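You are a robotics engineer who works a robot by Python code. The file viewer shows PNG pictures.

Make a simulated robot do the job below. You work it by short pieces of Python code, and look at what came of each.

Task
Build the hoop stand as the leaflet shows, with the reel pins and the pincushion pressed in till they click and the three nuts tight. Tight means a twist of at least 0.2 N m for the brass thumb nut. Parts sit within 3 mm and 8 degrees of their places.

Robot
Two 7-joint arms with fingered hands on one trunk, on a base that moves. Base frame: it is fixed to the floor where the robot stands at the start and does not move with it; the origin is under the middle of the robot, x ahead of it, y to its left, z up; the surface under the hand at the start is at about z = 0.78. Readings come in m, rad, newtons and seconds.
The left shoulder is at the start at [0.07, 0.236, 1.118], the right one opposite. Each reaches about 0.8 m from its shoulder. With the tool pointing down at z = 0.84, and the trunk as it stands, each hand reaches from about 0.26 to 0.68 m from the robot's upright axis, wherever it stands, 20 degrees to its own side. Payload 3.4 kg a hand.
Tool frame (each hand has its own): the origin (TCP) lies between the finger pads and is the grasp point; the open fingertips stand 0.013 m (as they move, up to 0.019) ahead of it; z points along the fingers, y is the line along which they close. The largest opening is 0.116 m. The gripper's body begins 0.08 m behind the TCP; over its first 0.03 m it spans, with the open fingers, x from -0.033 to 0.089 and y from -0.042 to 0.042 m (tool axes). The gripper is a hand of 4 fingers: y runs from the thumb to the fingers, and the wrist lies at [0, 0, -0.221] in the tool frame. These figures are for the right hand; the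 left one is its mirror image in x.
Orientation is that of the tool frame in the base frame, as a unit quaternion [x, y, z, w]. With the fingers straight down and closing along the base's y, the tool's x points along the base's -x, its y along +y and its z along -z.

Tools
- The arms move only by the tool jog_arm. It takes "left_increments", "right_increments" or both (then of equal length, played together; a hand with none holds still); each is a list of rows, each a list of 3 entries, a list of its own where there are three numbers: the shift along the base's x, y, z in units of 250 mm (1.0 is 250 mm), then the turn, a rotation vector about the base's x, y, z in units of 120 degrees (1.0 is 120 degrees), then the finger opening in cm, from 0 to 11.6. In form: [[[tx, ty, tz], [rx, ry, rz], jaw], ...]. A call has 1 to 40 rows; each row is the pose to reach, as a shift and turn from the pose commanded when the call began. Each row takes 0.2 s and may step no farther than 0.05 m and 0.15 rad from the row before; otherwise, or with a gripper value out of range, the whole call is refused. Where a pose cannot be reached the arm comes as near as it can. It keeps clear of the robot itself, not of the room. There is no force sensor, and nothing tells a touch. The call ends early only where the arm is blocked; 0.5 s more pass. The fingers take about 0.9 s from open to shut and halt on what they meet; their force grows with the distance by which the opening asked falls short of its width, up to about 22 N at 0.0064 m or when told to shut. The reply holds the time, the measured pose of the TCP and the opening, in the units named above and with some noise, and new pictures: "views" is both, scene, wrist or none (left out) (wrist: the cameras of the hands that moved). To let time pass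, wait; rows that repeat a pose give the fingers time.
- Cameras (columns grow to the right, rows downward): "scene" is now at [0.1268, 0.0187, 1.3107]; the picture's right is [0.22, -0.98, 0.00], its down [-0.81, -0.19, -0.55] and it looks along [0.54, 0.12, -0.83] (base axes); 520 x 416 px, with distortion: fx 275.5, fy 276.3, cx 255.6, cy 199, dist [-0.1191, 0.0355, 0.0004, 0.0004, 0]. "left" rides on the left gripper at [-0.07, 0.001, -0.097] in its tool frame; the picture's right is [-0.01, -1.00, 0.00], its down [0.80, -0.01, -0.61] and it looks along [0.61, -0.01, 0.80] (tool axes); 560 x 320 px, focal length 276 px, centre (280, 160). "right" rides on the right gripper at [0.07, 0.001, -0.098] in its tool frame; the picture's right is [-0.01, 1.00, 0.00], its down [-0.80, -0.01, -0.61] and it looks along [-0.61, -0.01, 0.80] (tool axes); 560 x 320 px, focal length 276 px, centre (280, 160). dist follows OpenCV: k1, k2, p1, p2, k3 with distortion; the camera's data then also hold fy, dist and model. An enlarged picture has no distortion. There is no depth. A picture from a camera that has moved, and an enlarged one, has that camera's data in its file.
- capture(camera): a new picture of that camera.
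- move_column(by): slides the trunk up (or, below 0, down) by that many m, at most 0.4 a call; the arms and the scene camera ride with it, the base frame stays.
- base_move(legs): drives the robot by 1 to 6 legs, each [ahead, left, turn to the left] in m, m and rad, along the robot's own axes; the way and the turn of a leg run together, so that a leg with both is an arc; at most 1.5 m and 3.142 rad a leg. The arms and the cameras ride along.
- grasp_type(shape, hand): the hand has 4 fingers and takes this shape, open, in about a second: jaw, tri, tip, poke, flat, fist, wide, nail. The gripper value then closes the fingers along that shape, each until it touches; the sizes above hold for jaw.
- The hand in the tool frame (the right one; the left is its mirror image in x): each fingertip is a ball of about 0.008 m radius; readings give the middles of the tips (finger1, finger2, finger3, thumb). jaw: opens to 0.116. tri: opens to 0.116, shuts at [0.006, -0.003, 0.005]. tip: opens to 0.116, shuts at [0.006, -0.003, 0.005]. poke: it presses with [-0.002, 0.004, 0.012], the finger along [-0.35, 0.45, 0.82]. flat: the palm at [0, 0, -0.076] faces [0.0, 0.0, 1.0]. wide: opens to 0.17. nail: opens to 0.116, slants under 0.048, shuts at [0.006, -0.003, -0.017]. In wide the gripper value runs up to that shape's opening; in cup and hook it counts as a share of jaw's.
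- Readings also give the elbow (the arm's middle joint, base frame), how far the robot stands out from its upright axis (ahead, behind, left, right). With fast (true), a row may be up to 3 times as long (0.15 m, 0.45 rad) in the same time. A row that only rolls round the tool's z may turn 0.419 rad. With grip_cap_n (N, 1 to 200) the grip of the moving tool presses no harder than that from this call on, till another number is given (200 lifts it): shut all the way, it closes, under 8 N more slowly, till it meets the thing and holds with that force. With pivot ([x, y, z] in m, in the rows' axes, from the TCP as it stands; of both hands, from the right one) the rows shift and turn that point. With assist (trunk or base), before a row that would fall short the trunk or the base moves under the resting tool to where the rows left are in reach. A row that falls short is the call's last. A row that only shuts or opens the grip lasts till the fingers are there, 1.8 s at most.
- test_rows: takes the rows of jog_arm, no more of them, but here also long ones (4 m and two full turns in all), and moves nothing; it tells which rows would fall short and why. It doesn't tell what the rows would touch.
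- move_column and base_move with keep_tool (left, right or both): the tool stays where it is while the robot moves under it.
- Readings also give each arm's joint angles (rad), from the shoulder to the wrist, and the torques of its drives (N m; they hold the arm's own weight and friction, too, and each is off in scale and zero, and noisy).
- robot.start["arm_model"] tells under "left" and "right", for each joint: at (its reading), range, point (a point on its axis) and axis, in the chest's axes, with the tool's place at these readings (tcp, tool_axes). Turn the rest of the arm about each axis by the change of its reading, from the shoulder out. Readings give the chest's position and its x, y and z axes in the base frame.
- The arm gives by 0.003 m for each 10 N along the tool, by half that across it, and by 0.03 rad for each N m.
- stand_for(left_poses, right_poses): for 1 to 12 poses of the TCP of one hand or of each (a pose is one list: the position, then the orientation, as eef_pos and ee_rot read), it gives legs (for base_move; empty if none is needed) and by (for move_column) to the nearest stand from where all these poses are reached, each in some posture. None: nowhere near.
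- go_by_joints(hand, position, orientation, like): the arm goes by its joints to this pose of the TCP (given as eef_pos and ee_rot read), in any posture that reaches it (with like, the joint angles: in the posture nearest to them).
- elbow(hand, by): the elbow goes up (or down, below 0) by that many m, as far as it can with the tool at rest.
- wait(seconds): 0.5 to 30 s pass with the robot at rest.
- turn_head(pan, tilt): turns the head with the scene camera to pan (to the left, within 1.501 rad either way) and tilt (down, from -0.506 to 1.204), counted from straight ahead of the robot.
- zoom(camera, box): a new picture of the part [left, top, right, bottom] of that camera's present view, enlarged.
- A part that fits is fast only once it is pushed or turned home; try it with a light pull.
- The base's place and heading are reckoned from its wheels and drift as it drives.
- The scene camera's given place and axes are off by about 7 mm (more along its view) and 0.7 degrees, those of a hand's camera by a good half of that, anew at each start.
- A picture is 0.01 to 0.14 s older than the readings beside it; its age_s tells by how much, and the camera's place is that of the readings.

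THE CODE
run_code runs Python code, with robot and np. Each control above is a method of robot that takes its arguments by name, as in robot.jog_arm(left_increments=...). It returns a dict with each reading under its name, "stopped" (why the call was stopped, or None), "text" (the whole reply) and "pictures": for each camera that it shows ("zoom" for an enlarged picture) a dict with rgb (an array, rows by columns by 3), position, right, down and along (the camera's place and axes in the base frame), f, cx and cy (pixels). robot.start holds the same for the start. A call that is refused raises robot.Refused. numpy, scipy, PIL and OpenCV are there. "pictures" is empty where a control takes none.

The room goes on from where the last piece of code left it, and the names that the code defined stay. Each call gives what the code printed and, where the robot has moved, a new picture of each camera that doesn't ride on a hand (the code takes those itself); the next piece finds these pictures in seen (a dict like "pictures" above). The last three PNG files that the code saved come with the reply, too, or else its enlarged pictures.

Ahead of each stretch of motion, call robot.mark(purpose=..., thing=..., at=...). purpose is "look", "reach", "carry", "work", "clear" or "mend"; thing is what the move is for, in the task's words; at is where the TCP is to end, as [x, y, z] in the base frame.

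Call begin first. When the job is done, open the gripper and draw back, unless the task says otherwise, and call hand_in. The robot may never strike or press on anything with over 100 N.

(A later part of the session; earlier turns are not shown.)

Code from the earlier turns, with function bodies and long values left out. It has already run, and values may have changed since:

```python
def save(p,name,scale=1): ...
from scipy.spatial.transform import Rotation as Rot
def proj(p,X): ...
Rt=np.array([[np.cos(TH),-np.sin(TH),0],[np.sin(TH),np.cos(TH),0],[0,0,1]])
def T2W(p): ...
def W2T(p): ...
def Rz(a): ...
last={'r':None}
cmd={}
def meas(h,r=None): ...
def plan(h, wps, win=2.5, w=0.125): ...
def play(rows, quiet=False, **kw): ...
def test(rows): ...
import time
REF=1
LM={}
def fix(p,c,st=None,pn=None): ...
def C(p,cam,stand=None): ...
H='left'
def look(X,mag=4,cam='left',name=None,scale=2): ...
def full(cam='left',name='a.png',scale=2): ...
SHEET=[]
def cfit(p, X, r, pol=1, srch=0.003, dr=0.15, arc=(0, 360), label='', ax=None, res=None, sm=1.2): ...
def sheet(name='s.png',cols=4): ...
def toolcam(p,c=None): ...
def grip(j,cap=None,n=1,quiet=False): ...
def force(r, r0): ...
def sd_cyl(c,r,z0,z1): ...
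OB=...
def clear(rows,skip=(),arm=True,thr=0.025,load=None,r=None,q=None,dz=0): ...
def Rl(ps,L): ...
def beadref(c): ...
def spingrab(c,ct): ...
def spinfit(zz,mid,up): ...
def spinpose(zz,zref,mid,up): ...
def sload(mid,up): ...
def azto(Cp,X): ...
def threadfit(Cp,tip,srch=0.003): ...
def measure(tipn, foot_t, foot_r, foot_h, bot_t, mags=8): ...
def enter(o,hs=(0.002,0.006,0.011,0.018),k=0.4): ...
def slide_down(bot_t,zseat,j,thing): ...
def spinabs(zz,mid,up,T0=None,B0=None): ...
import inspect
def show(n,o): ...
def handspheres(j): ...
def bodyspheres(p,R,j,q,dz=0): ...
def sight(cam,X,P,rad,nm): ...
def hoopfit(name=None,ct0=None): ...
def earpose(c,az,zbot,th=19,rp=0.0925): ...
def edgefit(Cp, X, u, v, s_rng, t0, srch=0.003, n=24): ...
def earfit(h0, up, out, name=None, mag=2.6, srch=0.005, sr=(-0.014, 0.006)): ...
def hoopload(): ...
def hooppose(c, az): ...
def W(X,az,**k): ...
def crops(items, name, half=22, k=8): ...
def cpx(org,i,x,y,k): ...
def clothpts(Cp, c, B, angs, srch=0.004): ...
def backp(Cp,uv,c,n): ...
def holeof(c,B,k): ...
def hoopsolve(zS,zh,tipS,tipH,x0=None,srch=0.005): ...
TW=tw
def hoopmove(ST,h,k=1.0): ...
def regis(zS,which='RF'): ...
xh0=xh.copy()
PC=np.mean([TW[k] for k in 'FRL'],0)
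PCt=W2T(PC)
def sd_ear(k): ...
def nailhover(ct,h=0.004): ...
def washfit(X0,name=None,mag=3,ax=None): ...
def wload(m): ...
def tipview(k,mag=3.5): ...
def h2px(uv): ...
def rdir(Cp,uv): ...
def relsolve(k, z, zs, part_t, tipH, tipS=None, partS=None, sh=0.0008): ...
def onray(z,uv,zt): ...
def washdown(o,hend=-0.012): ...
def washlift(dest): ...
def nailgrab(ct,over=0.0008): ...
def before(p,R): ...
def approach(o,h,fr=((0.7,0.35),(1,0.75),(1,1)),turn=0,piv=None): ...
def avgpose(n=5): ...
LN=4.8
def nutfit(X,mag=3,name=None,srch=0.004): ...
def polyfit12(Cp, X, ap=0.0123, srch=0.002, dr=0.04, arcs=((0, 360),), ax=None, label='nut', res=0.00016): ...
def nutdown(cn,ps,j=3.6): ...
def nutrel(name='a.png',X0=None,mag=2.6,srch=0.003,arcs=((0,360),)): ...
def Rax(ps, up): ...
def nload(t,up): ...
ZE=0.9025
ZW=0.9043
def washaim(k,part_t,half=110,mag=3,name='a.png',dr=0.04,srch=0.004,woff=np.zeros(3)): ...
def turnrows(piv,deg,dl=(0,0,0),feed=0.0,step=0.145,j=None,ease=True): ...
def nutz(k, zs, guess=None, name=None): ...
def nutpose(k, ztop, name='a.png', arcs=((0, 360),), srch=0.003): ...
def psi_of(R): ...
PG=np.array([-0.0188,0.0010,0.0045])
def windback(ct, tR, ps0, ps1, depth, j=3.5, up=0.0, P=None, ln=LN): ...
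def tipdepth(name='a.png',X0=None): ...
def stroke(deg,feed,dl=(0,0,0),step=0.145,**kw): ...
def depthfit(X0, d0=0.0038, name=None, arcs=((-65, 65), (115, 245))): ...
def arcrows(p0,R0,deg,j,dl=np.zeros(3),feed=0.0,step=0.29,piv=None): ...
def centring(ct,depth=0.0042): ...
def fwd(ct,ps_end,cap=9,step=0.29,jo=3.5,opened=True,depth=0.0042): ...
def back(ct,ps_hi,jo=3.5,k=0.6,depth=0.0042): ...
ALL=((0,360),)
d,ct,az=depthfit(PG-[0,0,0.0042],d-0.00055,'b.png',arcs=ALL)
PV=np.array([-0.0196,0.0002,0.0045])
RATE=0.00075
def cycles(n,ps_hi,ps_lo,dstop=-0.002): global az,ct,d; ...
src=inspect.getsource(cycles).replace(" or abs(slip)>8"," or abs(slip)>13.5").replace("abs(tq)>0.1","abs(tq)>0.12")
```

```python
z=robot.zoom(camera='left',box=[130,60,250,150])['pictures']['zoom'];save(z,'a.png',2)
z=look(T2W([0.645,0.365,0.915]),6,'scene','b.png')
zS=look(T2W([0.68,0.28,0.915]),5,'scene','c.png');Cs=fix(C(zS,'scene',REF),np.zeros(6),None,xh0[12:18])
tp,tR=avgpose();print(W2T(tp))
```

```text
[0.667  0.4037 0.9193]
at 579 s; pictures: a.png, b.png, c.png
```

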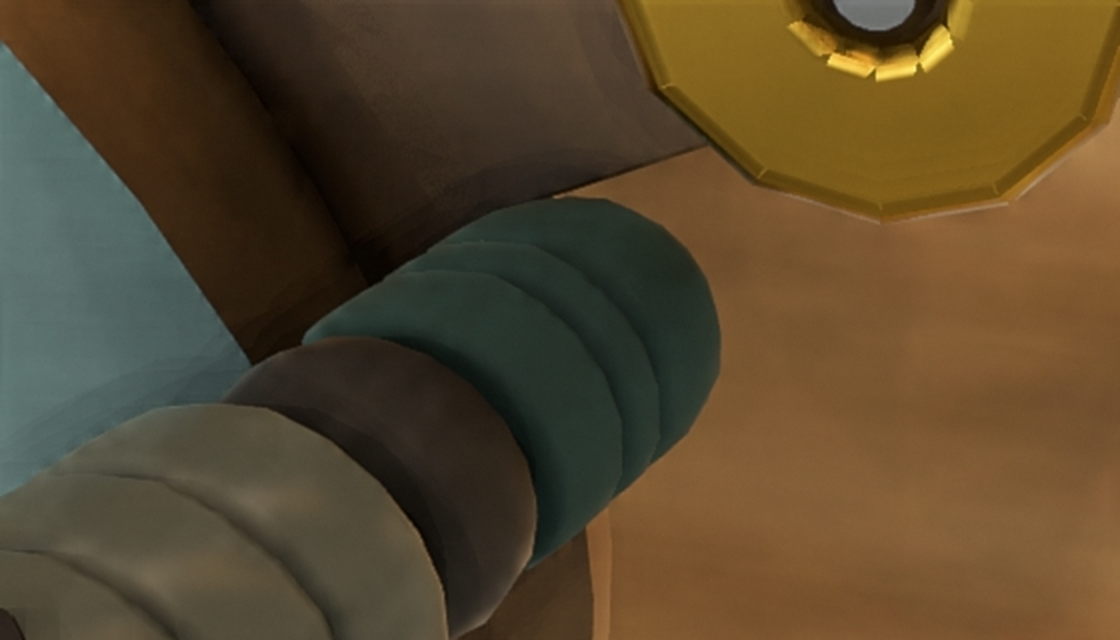

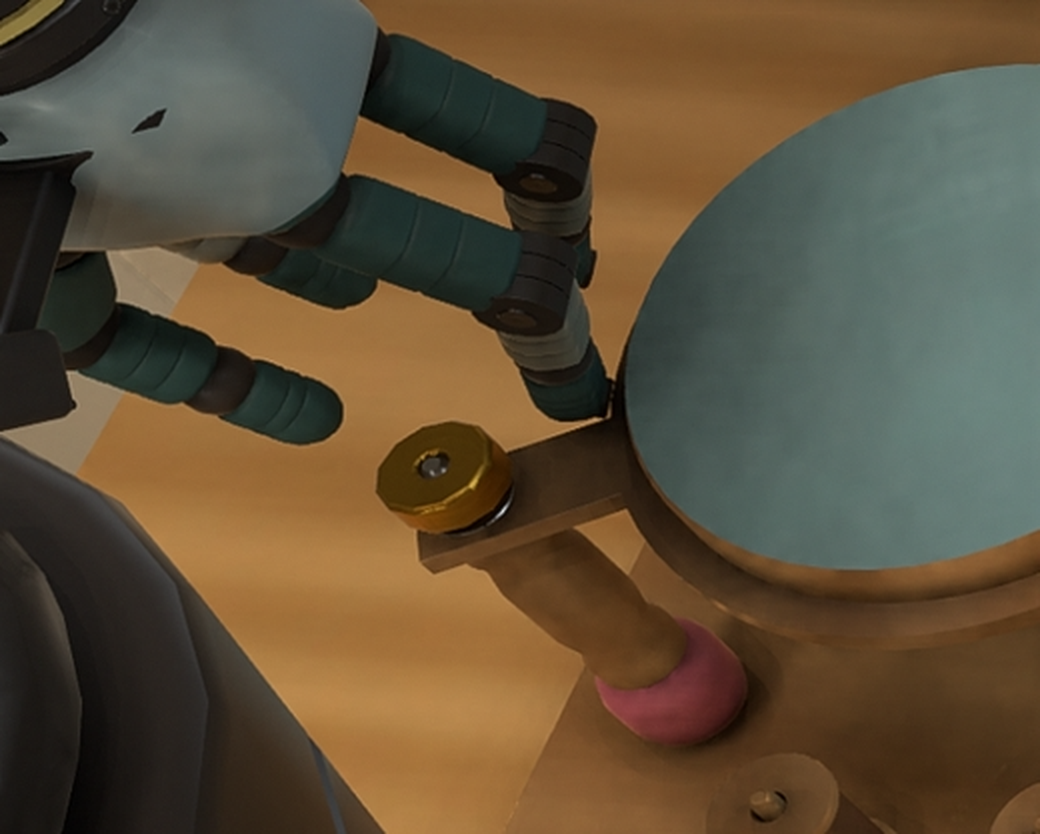

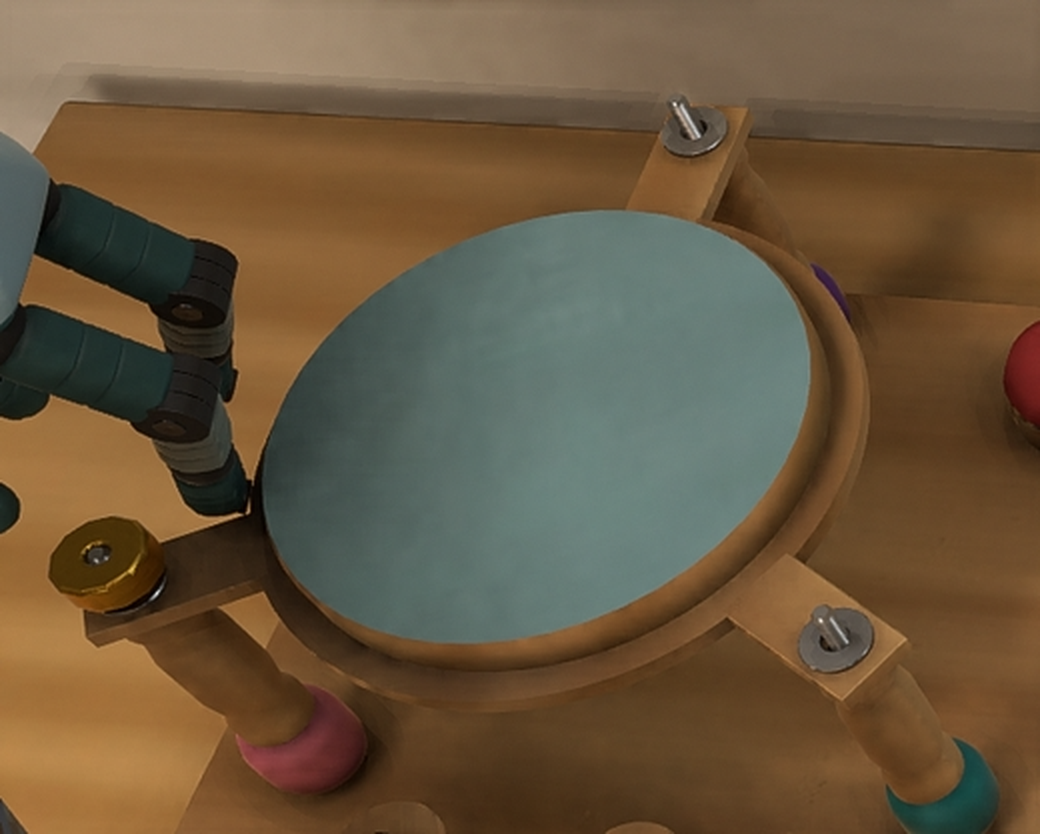

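```python
r=robot.wait(seconds=0.5);last['r']=r;print(r['left_fingertips'],r['left_joint torques'],r['left_gripper_width'])
zS=look(T2W([0.68,0.28,0.915]),5,'scene','c.png');Cs=fix(C(zS,'scene',REF),np.zeros(6),None,xh0[12:18])
def standfit(pts):
    # pts: picture points (doubled picture) of rod tips
    P={k:backp(Cs,h2px(v),np.array([0,0,0.9187]),np.array([0,0,1.])) for k,v in pts.items()}
    A=np.array([TW0[k] for k in P])[:,:2];B=np.array([P[k] for k in P])[:,:2];a,b=A-A.mean(0),B-B.mean(0)
    th=np.arctan2((a[:,0]*b[:,1]-a[:,1]*b[:,0]).sum(),(a*b).sum());R2=Rz(th)[:2,:2]
    N={k:np.r_[R2@(TW0[k][:2]-A.mean(0))+B.mean(0),0.9187] for k in 'FRL'}
    print({k:W2T(v).round(4)[:2].tolist() for k,v in N.items()},'turn',round(np.degrees(th),2),'shift',((np.mean(list(N.values()),0)-np.mean(list(TW0.values()),0))@Rt*1000).round(1),'res',[round(np.linalg.norm(N[k]-P[k])*1000,2) for k in P]);return N
TW0={k:v.copy() for k,v in TW.items()}
N=standfit({'F':(677,100),'R':(822,613),'L':(97,553)})
org=crops([(Cs,N[k],k) for k in 'FRL'],'a.png',22,10)
z=look(N['L'],4,'left');Cz=C(z,'left',REF);SHEET.clear();t,rt,st=cfit(Cz,N['L'],0.002,0,srch=0.004,dr=0.1);print(W2T(t),rt,st)
```

```text
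[[-0.0191, 0.0266, 0.005], [0.0186, 0.0251, 0.0037], [0.0191, -0.025, 0.0049], [-0.0179, -0.0267, 0.0055]] [-0.07, 3.08, 5.14, -0.62, -0.07, 0.01, 0.0] 0.0344
{'F': [0.7961, 0.2769], 'R': [0.622, 0.1823], 'L': [0.6271, 0.3812]} turn 4.51 shift [-11.3 -13.5   0. ] res [np.float64(0.29), np.float64(0.37), np.float64(0.11)]
[0.6301 0.3815 0.9187] 0.0020404718612791165 1.440643206376761
at 580 s; pictures: scene, c.png, a.png
```

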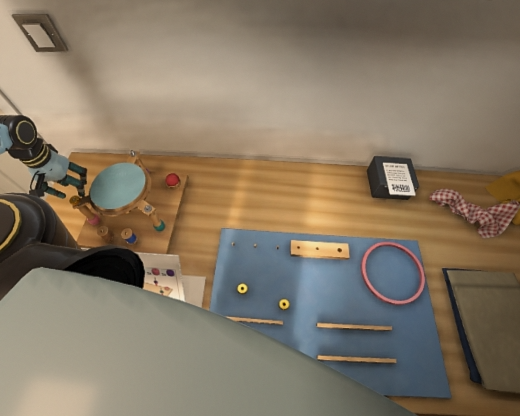

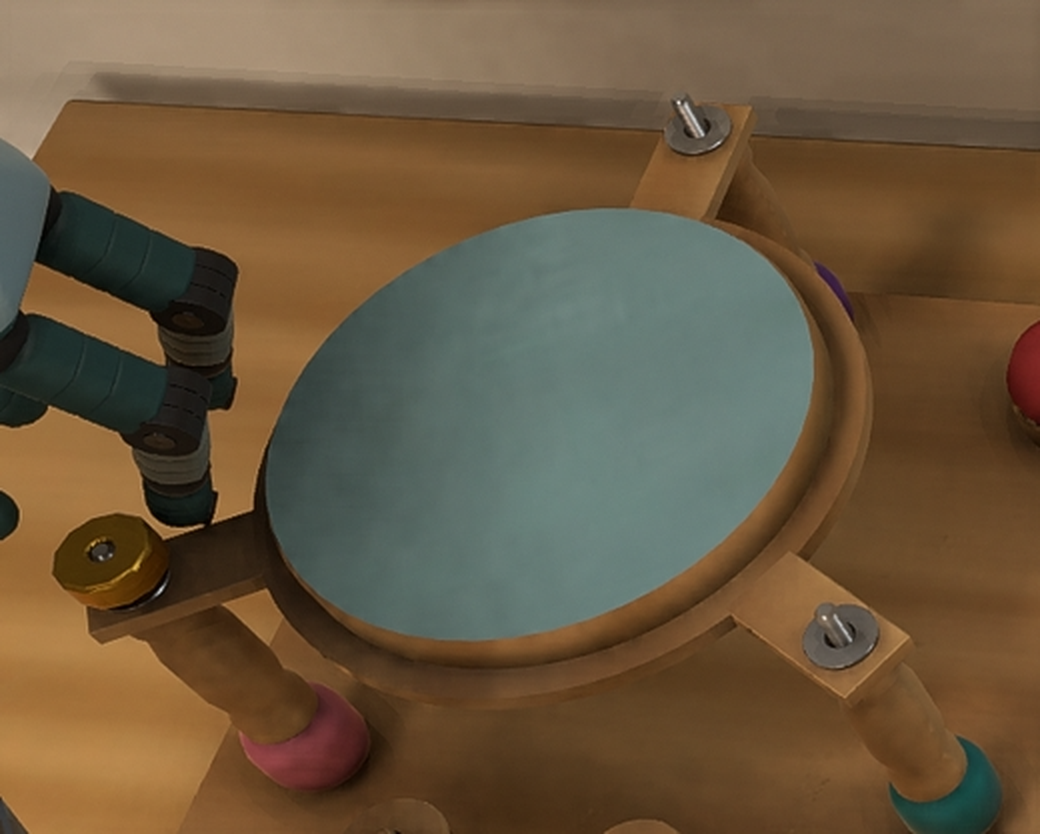

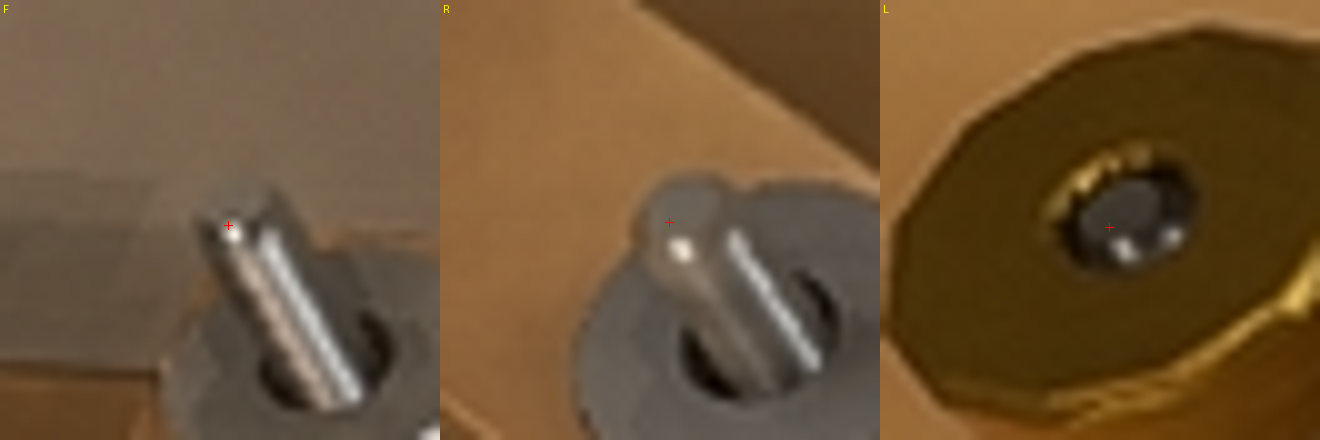

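```python
N=standfit({k:(cpx(org,i,*v,10)+.5)*2-.5 for i,(k,v) in enumerate((('F',(235,203)),('R',(242,207)),('L',(244,206))))})
OB0=dict(OB);STAND=['plate','pinR','collarR','pc','rodF','rodR','rodL','pinL','collarL','reelL','reelR','beadR','beadL','beadF','spF','spL','spR']
def setstand(N):
    global TW,PC,PCt
    TW={k:v.copy() for k,v in N.items()};PC=np.mean(list(TW.values()),0);PCt=W2T(PC);c0=W2T(np.mean(list(TW0.values()),0))
    a=W2T(TW0['F'])-c0;b=W2T(TW['F'])-PCt;th=np.arctan2(b[1],b[0])-np.arctan2(a[1],a[0]);sh=PCt*[1,1,0];c0=c0*[1,1,0]
    for k in STAND: OB[k]=(lambda f:(lambda P:f((P-sh)@Rz(th)+c0)))(OB0[k])
    OB['hoop']=sd_cyl(PCt[:2],0.075,ZE-0.005,ZE+0.0128);OB['flange']=sd_cyl(PCt[:2],0.084,ZE-0.005,ZE)
    for k in 'FRL':
        LM['tip'+k]=TW[k].copy();OB['ear'+k]=sd_ear(k);OB['w'+k]=sd_cyl(W2T(TW[k])[:2],0.01,ZE,ZW)
        if 'nut'+k in OB: OB['nut'+k]=sd_cyl(W2T(TW[k])[:2],0.013,0.9085,0.9187)
setstand(N)
print([k for k in robot.capture(camera='left').keys()])
SHEET.clear();ct,az,tp,tR=nutpose('L',0.9184,srch=0.004);d,c_,az2=depthfit(ct,-0.0003,arcs=ALL);sheet('s.png')
```

```text
{'F': [0.7975, 0.2768], 'R': [0.6235, 0.1822], 'L': [0.6285, 0.3811]} turn 4.53 shift [ -9.9 -13.7   0. ] res [np.float64(0.49), np.float64(0.51), np.float64(0.05)]
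['stopped', 'text', 'taken', 'pictures']
nut top in tool [-36.98  17.1   -2.8 ] T [0.6307 0.3812 0.9184] apothem 12.06 flat az 21.8 score 0.86
tip depth -0.29 (score 1.31 ) top in tool [-36.5  17.3  -1.1] ap 12.11 flat az 22.6 hand 9.8 lag 12.8
at 580 s; pictures: a.png, s.png
```

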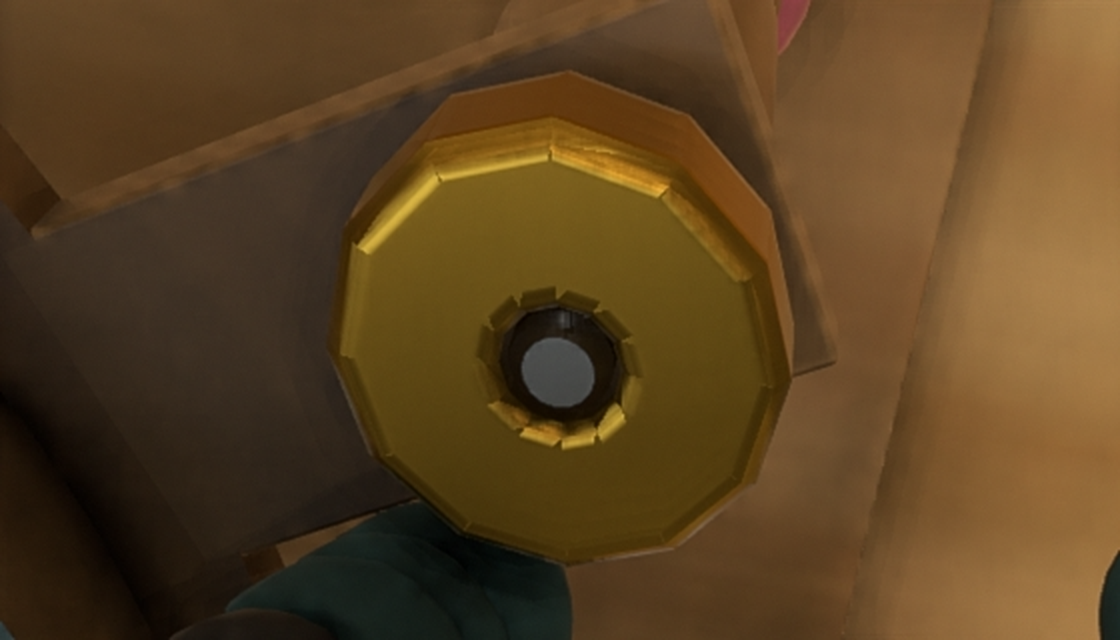

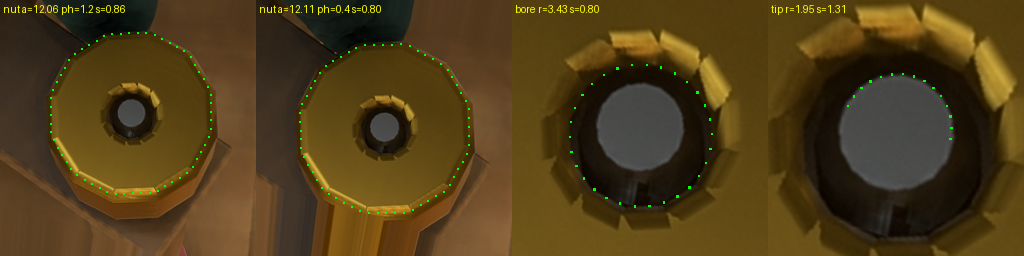

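```python
ct=np.array([-0.0366,0.0172,-0.0015]);p0,R0=cmd[H];Xn=p0+R0.apply(ct)
def at_nut(Xn,ps,depth=0.0045,h=0.0):
    R=Rl(ps,LN);return Xn-[0,0,depth-h]-R.apply(PG),R
p1,R1=at_nut(Xn,45,h=0.0165);p2,R2=at_nut(Xn,82,h=0.012);p3,R3=at_nut(Xn,82)
wp=[dict(p=p0+R0.apply([0.002,0,0])+[0,0,0.017],v=0.012),dict(p=p1,R=R1,v=0.02),dict(p=p2,R=R2),dict(p=p3,v=0.01)]
rows=plan(H,wp,win=2,w=0.145);clear(rows,skip=('rodL',),thr=0.012)
robot.mark(purpose='mend',thing='brass thumb nut',at=[float(x) for x in p3])
r=play({H:rows});time.sleep(0.5);r_free=r
SHEET.clear();d,ct,az=depthfit(PG-[0,0,0.0045],-0.0003,'b.png',arcs=ALL)
```

```text
14 rows; nutL -0mm(f-1-1,12), earL 2mm(f-1-1,13), wL 5mm(f-1-1,13), spL 9mm(f-1-1,13), flange 11mm(f-11,13)
   ik err 0.0 joint margin 0.54 end q [ 1.32  1.99 -1.92  1.63  1.56 -0.98 -0.06] elbow [0.3771 0.3585 1.3036]
t=582.9 stop=None left p=[0.491  0.5651 0.918 ] err_mm=[-1.214  -0.5853  0.5483] rot_err_deg=[0.48 0.06 0.3 ] w=0.0346
   q=[1.365, 2.012, -1.953, 1.648, 1.517, -0.991, -0.037] tq=[-0.31, 2.38, 4.81, -0.43, -0.1, 0.07, 0.02] elbowT=[0.3747 0.3583 1.3002] chest=[0.2068, -0.0397, 1.2935]
tip depth -1.27 (score 0.49 ) top in tool [-19.5  -2.1   1.6] ap 12.12 flat az 19.5 hand 82.2 lag -2.7
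at 583 s; pictures: scene, b.png
```

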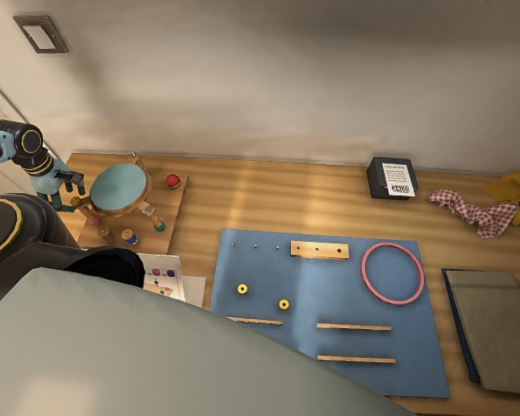

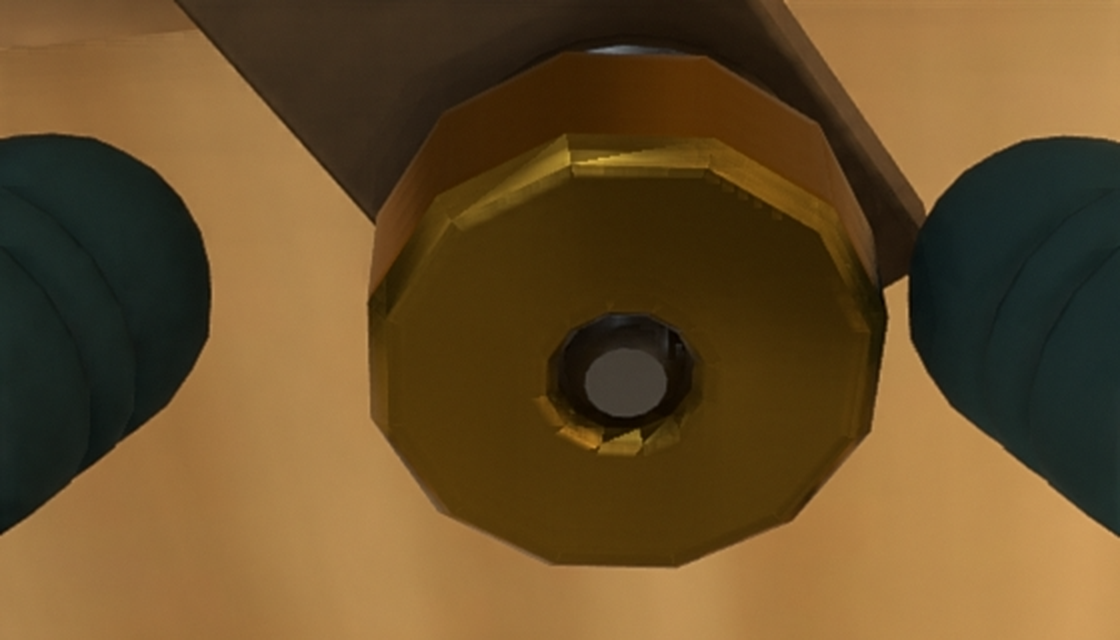

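```python
import inspect
print(ALL)
d,ct,az=depthfit([-0.016,-0.0027,0],-0.0003,name='a.png',arcs=ALL)
d,ct,az=depthfit(ct,-0.0003,name='a.png',arcs=ALL)
print(centring(ct)*1000, psi_of(cmd[H][1]))
p=robot.capture(camera='left')['pictures']['left'];save(p,'b.png') if False else None
print(r_free['text'][:1500])
```

```text
((0, 360),)
tip depth -0.12 (score 1.28 ) top in tool [-16.3  -2.3  -0.8] ap 12.77 flat az 20.4 hand 82.2 lag -1.8
tip depth -0.09 (score 1.3 ) top in tool [-16.5  -2.3  -1.2] ap 12.65 flat az 20.5 hand 82.2 lag -1.7
[-3.5653  1.2385  1.6948] 82.00000000000001
time_s: 582.9
left_eef_pos: [0.491, 0.5651, 0.918]
left_ee_rot: [0.648, 0.76, 0.03, -0.035]
left_gripper_width: 0.0346
left_shape: jaw
left_fingertips: [[-0.0189, 0.0259, 0.0047], [0.0186, 0.0251, 0.0037], [0.0191, -0.025, 0.0049], [-0.0179, -0.0267, 0.0055]]
left_joint angles: [1.365, 2.012, -1.953, 1.648, 1.517, -0.991, -0.037]
left_joint torques: [-0.31, 2.38, 4.81, -0.43, -0.1, 0.07, 0.02]
left_elbow: [0.2552, 0.4513, 1.3002]
right_eef_pos: [0.5175, -0.5297, 1.0608]
right_ee_rot: [0.325, 0.946, 0.002, 0.002]
right_gripper_width: 0.1159
right_shape: jaw
right_fingertips: [[0.0192, 0.0659, 0.0049], [-0.0183, 0.0664, 0.0052], [-0.0193, -0.0662, 0.0053], [0.0189, -0.0656, 0.0051]]
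right_joint angles: [1.503, 1.642, -1.539, 1.969, 1.562, -1.529, -0.723]
right_joint torques: [4.26, -0.13, 7.46, -0.16, 0.09, -0.17, -0.05]
right_elbow: [0.2131, -0.5587, 1.2936]
left joints allow a turn about the tool's z of: [2.967, -2.967]
trunk travel left (down, up): [-0.798, 0.142]
robot x, y, heading: [0.2074, -0.039, -0.144]
stands out: [0.438, 0.263, 0.682, 0.569]
chest position: [0.2068, -0.0397, 1.2935]
chest axes: [[0.9898, -0.1428, -0.0009], [0.1428, 0.9898, -0.0004], [0.0009, 0.0002, 1.0]]
head pan, tilt: [0.499, 1.0]
at 583 s; pictures: a.png
```

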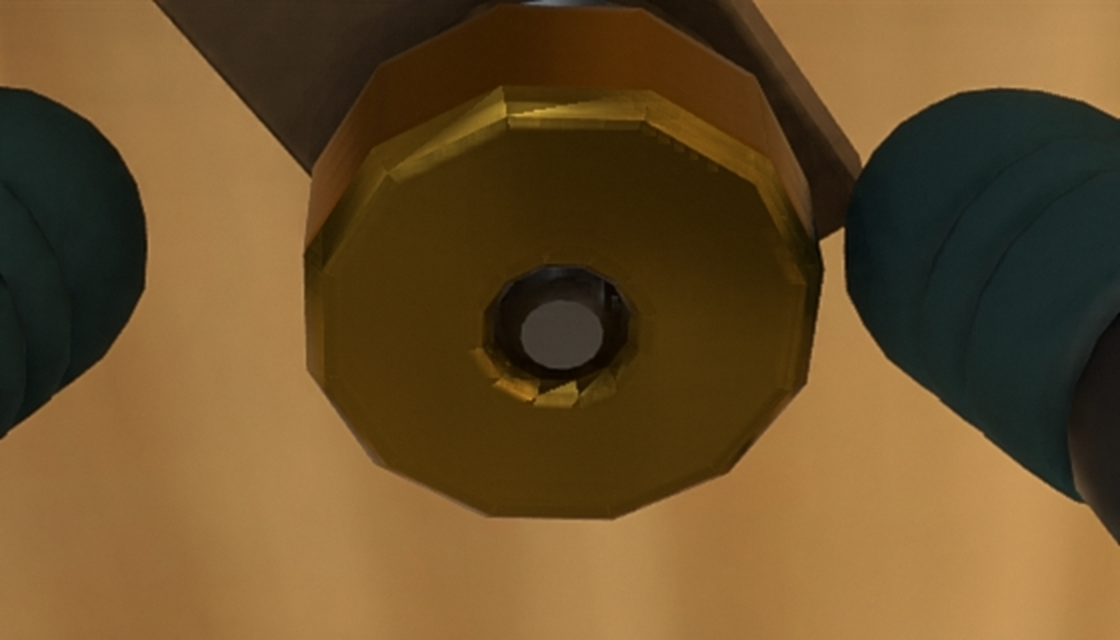

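```python
p0,R0=cmd[H];dl=centring(ct,0.005);R1=Rl(80.5,LN);X=p0+dl+R0.apply(PG);p1=X-R1.apply(PG)
robot.mark(purpose='work',thing='brass thumb nut',at=[float(x) for x in p1])
r=play({H:[(p1,R1,3.2),(p1,R1,0),(p1,R1,0)]},grip_cap_n=200,quiet=True)
def rep(r):
    ft=np.array(r['left_fingertips']);print('t',r['time_s'],'psi',round(psi_of(meas(H,r)[1]),1),'tq',r['left_joint torques'],'near',(ft[[0,3]]*1000).round(1).tolist(),'F',force(r,r_free).round(1))
rep(r)
d,ct,az=depthfit([-0.0188,0.001,-0.0005],-0.0002,name='a.png',arcs=((-65,65),(115,245)))
```

```text
t 584.3 psi 80.7 tq [0.1, 2.46, 5.16, -0.57, -0.01, 0.07, -0.01] near [[-19.3, 21.7, 4.8], [-19.2, -19.8, 5.6]] F [-0.4 -0.4 -0.8]
tip depth -0.38 (score 1.29 ) top in tool [-17.3   0.9   1.1] ap 12.16 flat az 22.5 hand 80.6 lag 1.8
at 584 s; pictures: scene, a.png
```

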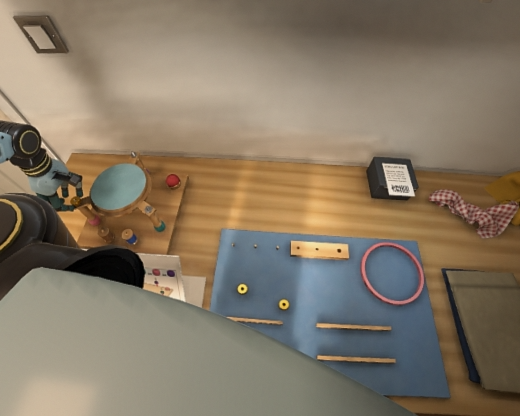

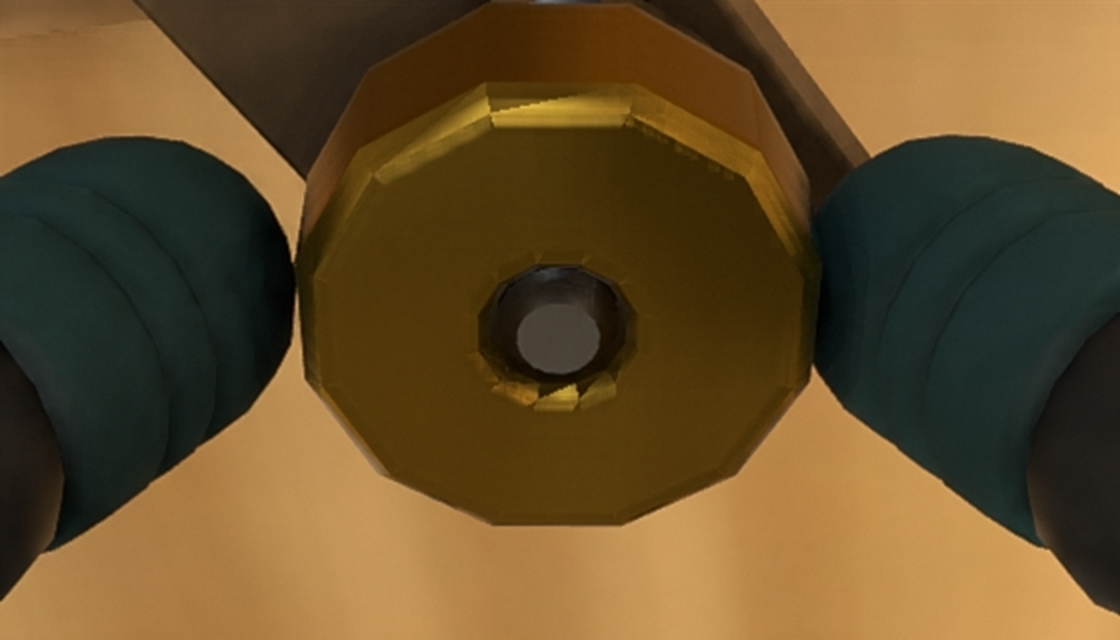

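```python
def tstep(deg):
    p0,R0=cmd[H];X=p0+R0.apply(PV);R=Rot.from_rotvec([0,0,np.radians(deg)])*R0;p=X-R.apply(PV)
    r=play({H:[(p,R,0)]},quiet=True);rep(r);return r
robot.mark(purpose='work',thing='brass thumb nut',at=[float(x) for x in cmd[H][0]])
for i in range(3):
    r=tstep(-4)
    if abs(r['left_joint torques'][6])>0.28: break
d,ct,az=depthfit([-0.0182,0.001,0.0005],-0.0002,name='a.png',arcs=((-65,65),(115,245)))
```

```text
t 585.3 psi 76.9 tq [0.12, 1.18, 4.88, 2.97, 1.34, -0.22, -0.11] near [[-19.1, 12.1, 2.8], [-18.4, -13.1, 2.3]] F [ 2.1  9.7 -6.2]
t 586.1 psi 72.5 tq [-1.21, 1.69, 1.66, 2.06, 1.27, -0.99, -0.02] near [[-18.4, 6.1, 2.1], [-18.1, -6.2, 1.9]] F [3.3 6.8 3.5]
t 586.8 psi 68.5 tq [-1.2, 2.71, 3.3, 1.61, 0.75, -0.53, 0.0] near [[-19.1, 6.3, 4.2], [-17.8, -2.7, 2.0]] F [ 4.9  6.9 -3.7]
tip depth 0.6 (score 0.32 ) top in tool [-16.5   2.4   1.8] ap 12.24 flat az 8.2 hand 68.3 lag -0.1
at 587 s; pictures: scene, a.png
```

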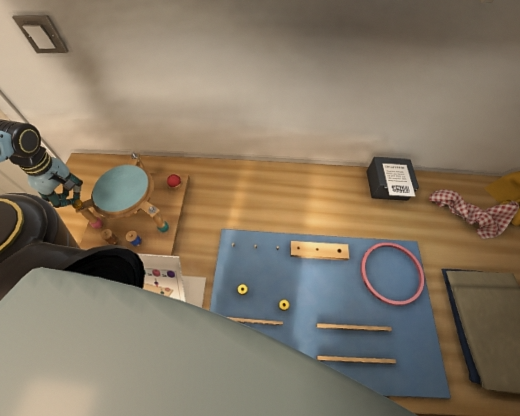

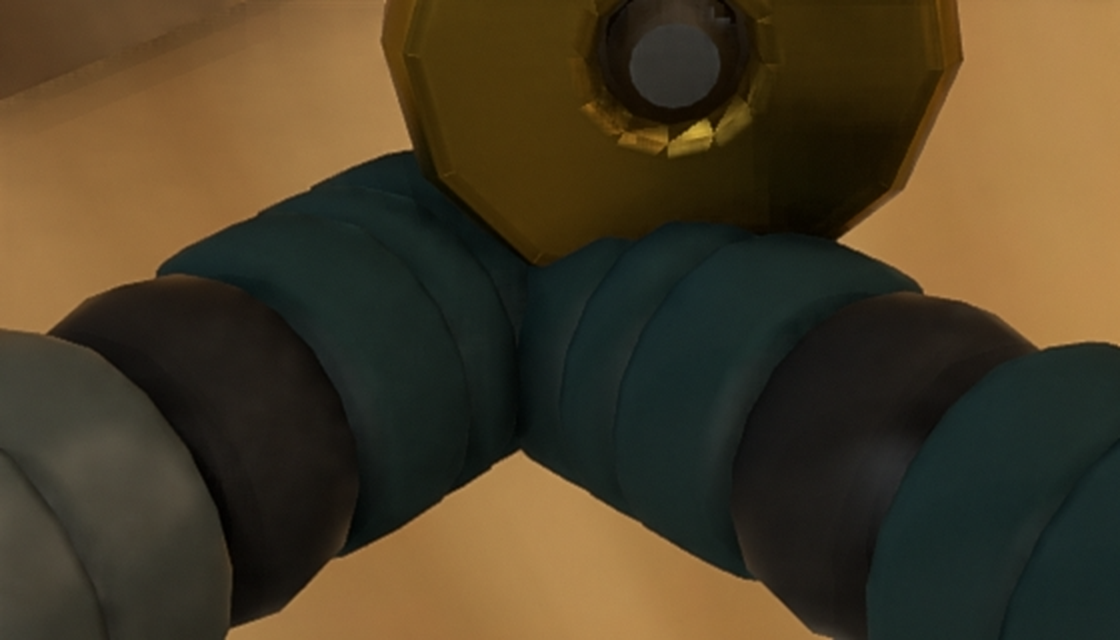

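```python
robot.mark(purpose='mend',thing='brass thumb nut',at=[float(x) for x in cmd[H][0]])
r=grip(3.5,cap=9,quiet=True);rep(r);r_free=r
full('left','a.png') if False else None
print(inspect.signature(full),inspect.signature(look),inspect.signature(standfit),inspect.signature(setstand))
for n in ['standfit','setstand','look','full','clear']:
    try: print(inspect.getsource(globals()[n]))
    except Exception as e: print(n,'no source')
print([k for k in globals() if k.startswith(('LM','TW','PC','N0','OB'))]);print({k:W2T(v) for k,v in LM.items()})
```

```text
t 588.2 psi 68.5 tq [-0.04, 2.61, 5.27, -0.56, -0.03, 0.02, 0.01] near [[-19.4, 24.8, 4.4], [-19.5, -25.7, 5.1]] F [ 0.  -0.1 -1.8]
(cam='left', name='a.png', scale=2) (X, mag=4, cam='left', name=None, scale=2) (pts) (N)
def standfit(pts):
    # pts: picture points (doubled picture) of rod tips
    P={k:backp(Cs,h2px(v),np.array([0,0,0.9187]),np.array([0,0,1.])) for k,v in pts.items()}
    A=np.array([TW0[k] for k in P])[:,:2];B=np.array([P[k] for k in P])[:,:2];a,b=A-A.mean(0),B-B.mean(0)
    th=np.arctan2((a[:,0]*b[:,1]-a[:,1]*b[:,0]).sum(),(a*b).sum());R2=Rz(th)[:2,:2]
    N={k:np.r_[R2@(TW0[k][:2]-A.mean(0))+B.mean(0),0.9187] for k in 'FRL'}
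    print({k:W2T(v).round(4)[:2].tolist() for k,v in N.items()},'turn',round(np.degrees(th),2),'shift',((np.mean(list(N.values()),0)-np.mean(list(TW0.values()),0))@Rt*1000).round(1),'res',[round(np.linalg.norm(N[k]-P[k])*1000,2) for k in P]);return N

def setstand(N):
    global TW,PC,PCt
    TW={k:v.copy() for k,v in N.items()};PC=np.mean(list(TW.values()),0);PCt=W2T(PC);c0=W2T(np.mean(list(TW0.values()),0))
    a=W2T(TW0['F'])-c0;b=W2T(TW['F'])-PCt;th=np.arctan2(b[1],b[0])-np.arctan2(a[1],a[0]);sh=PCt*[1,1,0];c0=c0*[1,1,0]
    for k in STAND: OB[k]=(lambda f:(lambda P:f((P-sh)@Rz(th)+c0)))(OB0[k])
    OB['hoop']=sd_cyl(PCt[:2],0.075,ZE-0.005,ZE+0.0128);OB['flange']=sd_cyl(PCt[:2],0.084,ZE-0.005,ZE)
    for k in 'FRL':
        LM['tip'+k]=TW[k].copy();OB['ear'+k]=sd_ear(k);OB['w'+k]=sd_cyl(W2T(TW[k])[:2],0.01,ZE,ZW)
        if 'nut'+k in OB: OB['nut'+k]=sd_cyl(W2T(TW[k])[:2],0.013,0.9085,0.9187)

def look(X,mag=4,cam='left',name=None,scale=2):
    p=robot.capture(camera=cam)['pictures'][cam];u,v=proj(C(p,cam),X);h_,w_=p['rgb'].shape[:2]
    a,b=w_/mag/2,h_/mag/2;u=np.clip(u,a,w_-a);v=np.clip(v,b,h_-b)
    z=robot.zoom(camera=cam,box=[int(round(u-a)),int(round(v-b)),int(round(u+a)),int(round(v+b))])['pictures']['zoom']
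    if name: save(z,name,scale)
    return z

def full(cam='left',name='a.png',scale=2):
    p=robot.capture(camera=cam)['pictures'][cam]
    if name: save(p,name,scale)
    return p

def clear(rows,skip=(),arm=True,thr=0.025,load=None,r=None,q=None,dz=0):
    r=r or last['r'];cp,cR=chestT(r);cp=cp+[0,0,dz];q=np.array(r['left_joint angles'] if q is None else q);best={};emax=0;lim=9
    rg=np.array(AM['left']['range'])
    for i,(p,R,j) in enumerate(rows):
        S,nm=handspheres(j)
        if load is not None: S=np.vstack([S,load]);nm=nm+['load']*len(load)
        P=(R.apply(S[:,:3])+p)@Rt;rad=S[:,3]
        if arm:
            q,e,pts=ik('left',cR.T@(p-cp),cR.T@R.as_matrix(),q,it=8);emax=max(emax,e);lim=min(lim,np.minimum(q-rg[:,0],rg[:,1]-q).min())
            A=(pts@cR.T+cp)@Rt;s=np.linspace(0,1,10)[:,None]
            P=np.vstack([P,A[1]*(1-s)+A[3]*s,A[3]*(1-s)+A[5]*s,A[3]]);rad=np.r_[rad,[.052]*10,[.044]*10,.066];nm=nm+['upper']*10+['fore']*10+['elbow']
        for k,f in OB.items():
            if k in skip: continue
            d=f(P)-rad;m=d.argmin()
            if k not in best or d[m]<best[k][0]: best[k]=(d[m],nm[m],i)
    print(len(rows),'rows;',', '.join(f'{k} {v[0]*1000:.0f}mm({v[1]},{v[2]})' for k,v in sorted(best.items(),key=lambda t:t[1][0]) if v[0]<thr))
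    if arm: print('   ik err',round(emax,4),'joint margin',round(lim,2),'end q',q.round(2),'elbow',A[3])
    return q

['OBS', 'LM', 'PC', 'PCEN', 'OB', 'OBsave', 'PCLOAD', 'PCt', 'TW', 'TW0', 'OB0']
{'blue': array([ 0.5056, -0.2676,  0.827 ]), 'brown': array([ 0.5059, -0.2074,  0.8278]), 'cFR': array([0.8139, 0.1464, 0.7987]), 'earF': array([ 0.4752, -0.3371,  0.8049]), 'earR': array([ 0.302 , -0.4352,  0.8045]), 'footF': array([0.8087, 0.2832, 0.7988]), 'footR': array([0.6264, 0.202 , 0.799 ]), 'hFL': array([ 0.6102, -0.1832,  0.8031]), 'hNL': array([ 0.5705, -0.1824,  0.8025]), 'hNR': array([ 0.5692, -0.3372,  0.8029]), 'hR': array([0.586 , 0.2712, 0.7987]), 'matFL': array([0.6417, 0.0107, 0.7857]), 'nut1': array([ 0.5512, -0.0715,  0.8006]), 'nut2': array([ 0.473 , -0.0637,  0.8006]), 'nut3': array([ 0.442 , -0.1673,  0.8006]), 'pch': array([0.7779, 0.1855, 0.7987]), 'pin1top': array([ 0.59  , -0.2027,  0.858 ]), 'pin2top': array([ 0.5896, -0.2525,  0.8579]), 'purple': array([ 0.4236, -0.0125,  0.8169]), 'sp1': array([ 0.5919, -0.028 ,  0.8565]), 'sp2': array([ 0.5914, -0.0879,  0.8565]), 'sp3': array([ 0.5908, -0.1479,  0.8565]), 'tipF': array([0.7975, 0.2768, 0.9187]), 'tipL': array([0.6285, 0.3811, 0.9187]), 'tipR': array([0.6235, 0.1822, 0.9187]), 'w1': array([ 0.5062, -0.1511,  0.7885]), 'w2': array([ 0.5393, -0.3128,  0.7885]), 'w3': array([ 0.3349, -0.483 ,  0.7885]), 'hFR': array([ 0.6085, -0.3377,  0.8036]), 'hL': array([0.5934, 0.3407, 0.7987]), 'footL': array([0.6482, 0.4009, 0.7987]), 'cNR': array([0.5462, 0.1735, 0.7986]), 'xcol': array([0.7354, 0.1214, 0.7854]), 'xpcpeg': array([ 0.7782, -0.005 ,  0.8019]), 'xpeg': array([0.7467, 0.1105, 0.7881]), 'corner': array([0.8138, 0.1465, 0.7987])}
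at 588 s; pictures: scene
```

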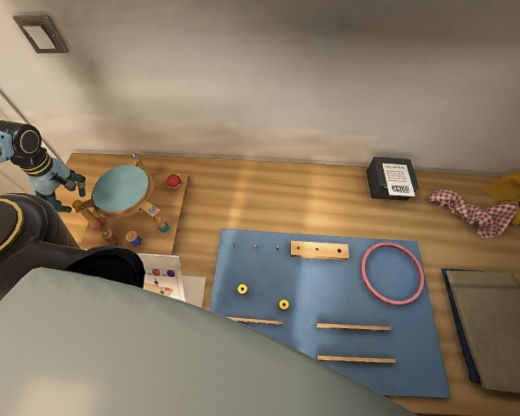

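```python
print({k:W2T(v) for k,v in TW0.items()})
zS=look(PC-[0,0,0.02],3,'scene','a.png',2);Cs=fix(C(zS,'scene',REF),np.zeros(6),None,xh0[12:18])
print({k:np.round(np.array(proj(Cs,v))*2,1) for k,v in TW.items()})
p=full('left','b.png',2)
```

```text
{'F': array([0.8068, 0.2815, 0.9187]), 'L': array([0.6466, 0.3987, 0.9187]), 'R': array([0.6258, 0.2009, 0.9187])}
{'F': array([614.9, 214.3]), 'R': array([701.6, 519.4]), 'L': array([270. , 484.5])}
at 588 s; pictures: a.png, b.png
```

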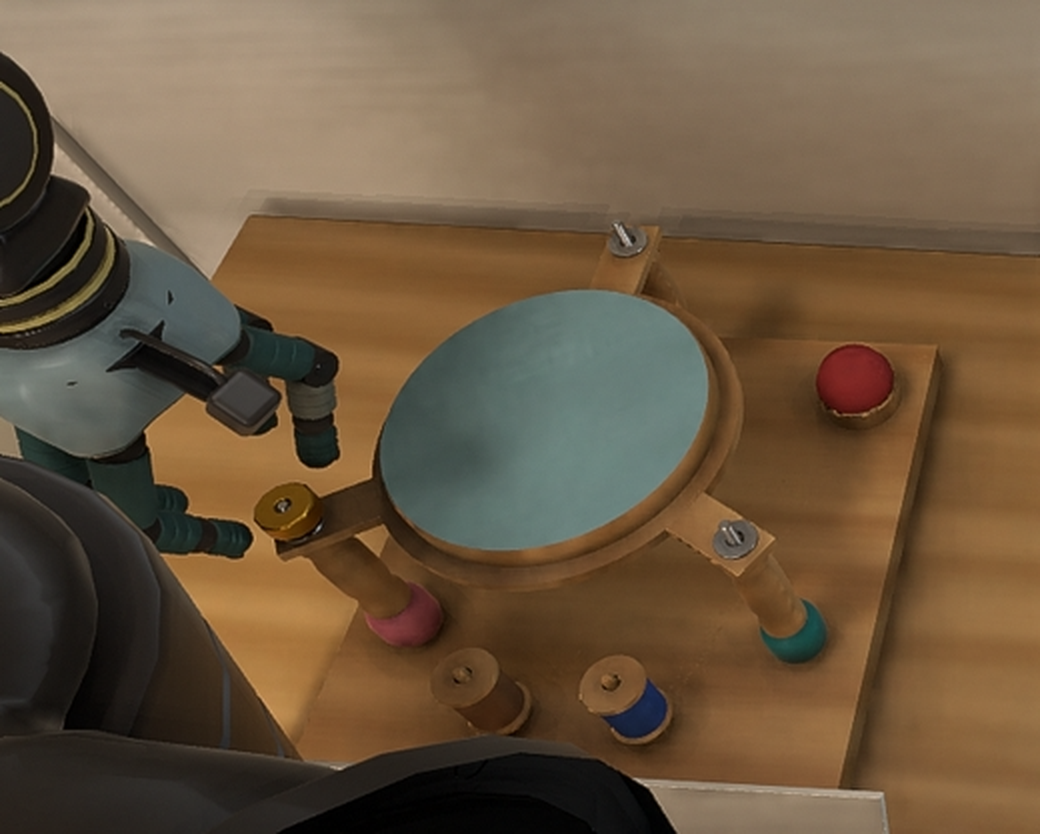

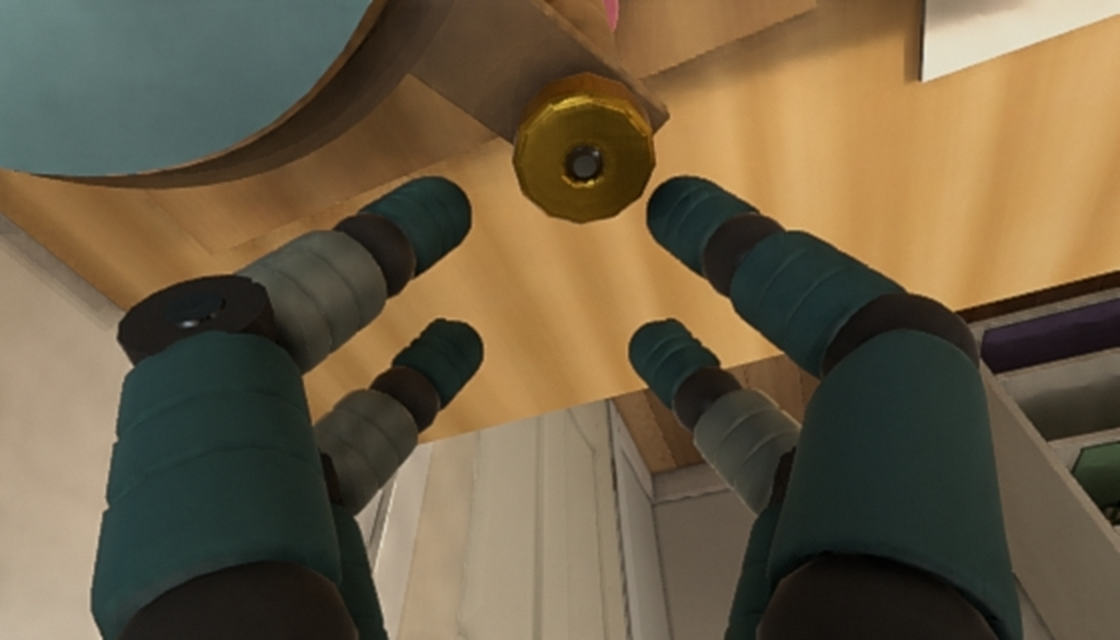

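```python
N=standfit({'F':(617,225),'R':(724,527),'L':(282,505)});setstand(N)
tp,tR=avgpose();X0=tR.inv().apply(N['L']-tp);print(X0*1000)
Cl=toolcam(p);up=tR.inv().apply([0,0,1.])
Xb=backp(Cl,h2px((583,162)),X0,up);print(Xb*1000)
d,ct,az=depthfit(Xb,-0.0003,name='a.png',arcs=ALL)
print(W2T(tp+tR.apply(ct)))
```

```text
{'F': [0.7911, 0.2735], 'R': [0.6208, 0.1721], 'L': [0.6181, 0.3711]} turn 6.75 shift [-16.4 -21.5   0. ] res [np.float64(0.46), np.float64(0.71), np.float64(0.52)]
[-31.7221  -4.5882  -2.1573]
[-32.3134  -3.8201  -2.2114]
tip depth -0.09 (score 1.18 ) top in tool [-31.4  -4.2  -2.2] ap 12.57 flat az 22.3 hand 68.5 lag 13.8
[0.6186 0.3712 0.9188]
at 588 s; pictures: a.png
```

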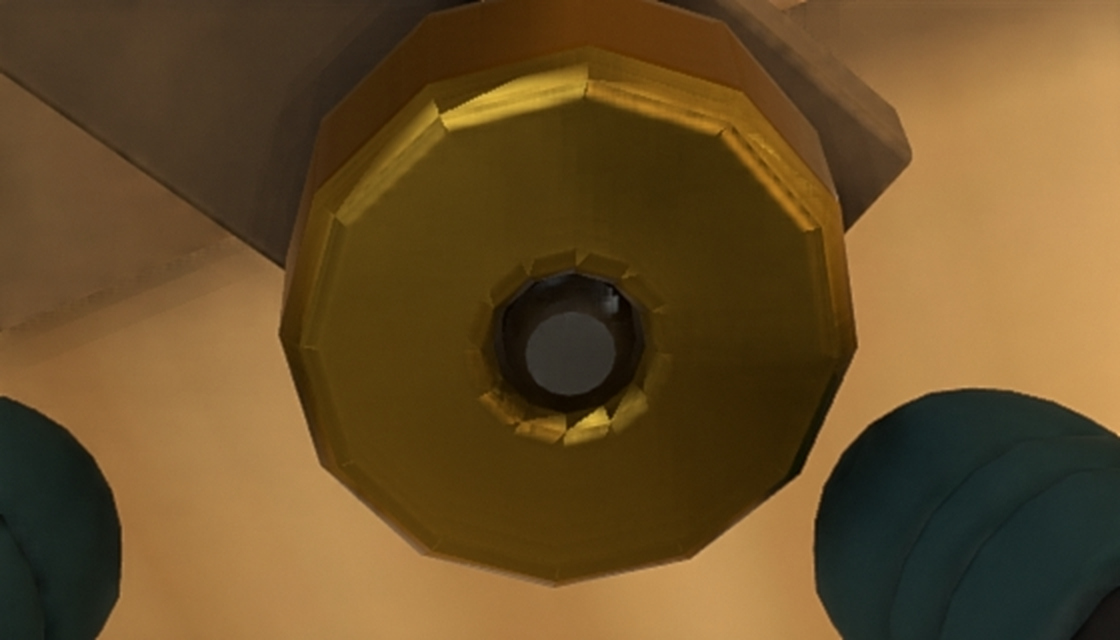

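```python
PG4=np.array([0.0003,0.0009,0.0045]);PV4=np.array([-0.0003,0.0001,0.0045])
p0,R0=cmd[H];Xn=p0+R0.apply(ct);print(Xn,W2T(Xn))
OB['nutL']=sd_cyl(W2T(TW['L'])[:2],0.013,0.9085,0.9187)
def at4(Xn,ps,depth=0.005,h=0.0,L=0.0,P=None):
    R=Rl(ps,L);return Xn-[0,0,depth-h]-R.apply(PG4 if P is None else P),R
rows=[]
for x,y,ps,L,dp in [(-0.029,-0.0015,70,4.5,0.0052),(-0.023,0.0009,76,3.6,0.005),(-0.015,0.0009,85,2.5,0.005),(-0.007,0.0009,94,1.3,0.005),(-0.0015,0.0009,101,0.4,0.005),(0.0003,0.0009,104,0,0.005)]:
    p_,R_=at4(Xn,ps,dp,L=L,P=np.array([x,y,0.0045]));rows.append((p_,R_,3.5))
clear(rows,thr=0.03);print(test({H:rows}).split('\n')[0])
```

```text
[0.4864 0.5361 0.9179] [0.6206 0.3726 0.9179]
6 rows; nutL 2mm(f-1-1,2), earL 4mm(f-11,3), flange 5mm(f-11,5), wL 8mm(f-1-1,2), hoop 9mm(f-11,5), spL 12mm(f-1-1,0), rodL 13mm(f-1-1,0)
   ik err 0.0 joint margin 0.52 end q [ 1.36  2.04 -1.96  1.7   1.6  -0.99  0.31] elbow [0.3642 0.3595 1.3047]
every row is in reach
at 588 s; pictures: scene
```

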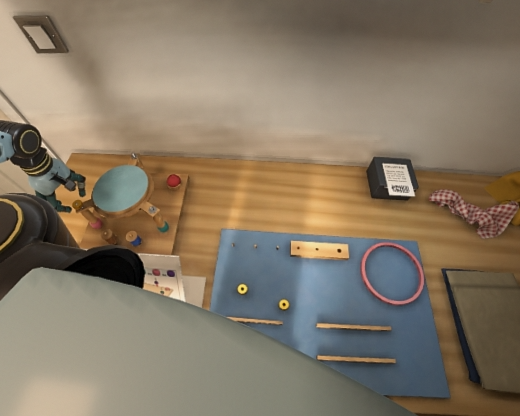

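```python
rows=[]
for x,y,ps,L,dp in [(-0.029,-0.0015,70,4.5,0.0052),(-0.024,0.0007,75,3.8,0.005),(-0.018,0.0009,82,2.9,0.005),(-0.012,0.0009,89,1.9,0.005),(-0.006,0.0009,96,1.0,0.005),(-0.0015,0.0009,101.5,0.3,0.005),(0.0003,0.0009,104,0,0.005)]:
    p_,R_=at4(Xn,ps,dp,L=L,P=np.array([x,y,0.0045]));rows.append((p_,R_,3.5))
robot.mark(purpose='reach',thing='brass thumb nut',at=[float(x) for x in rows[-1][0]])
r=play({H:rows},quiet=True);rep(r);r_free=r;time.sleep(0.4)
d,ct,az=depthfit([0.0003,0.0009,-0.0005],-0.0003,name='a.png',arcs=ALL)
p=full('left','b.png',2);print(r['left_fingertips'])
```

```text
t 589.9 psi 104.0 tq [-0.67, 2.34, 5.15, -0.3, 0.0, 0.02, 0.0] near [[-19.4, 24.8, 4.4], [-19.5, -25.7, 5.1]] F [0.4 0.7 0.5]
tip depth -0.11 (score 1.21 ) top in tool [ 1.9  0.9 -1.4] ap 12.78 flat az 22.2 hand 103.8 lag 8.4
[[-0.0194, 0.0248, 0.0044], [0.0189, 0.0263, 0.0055], [0.0193, -0.0254, 0.0053], [-0.0195, -0.0257, 0.0051]]
at 590 s; pictures: scene, a.png, b.png
```

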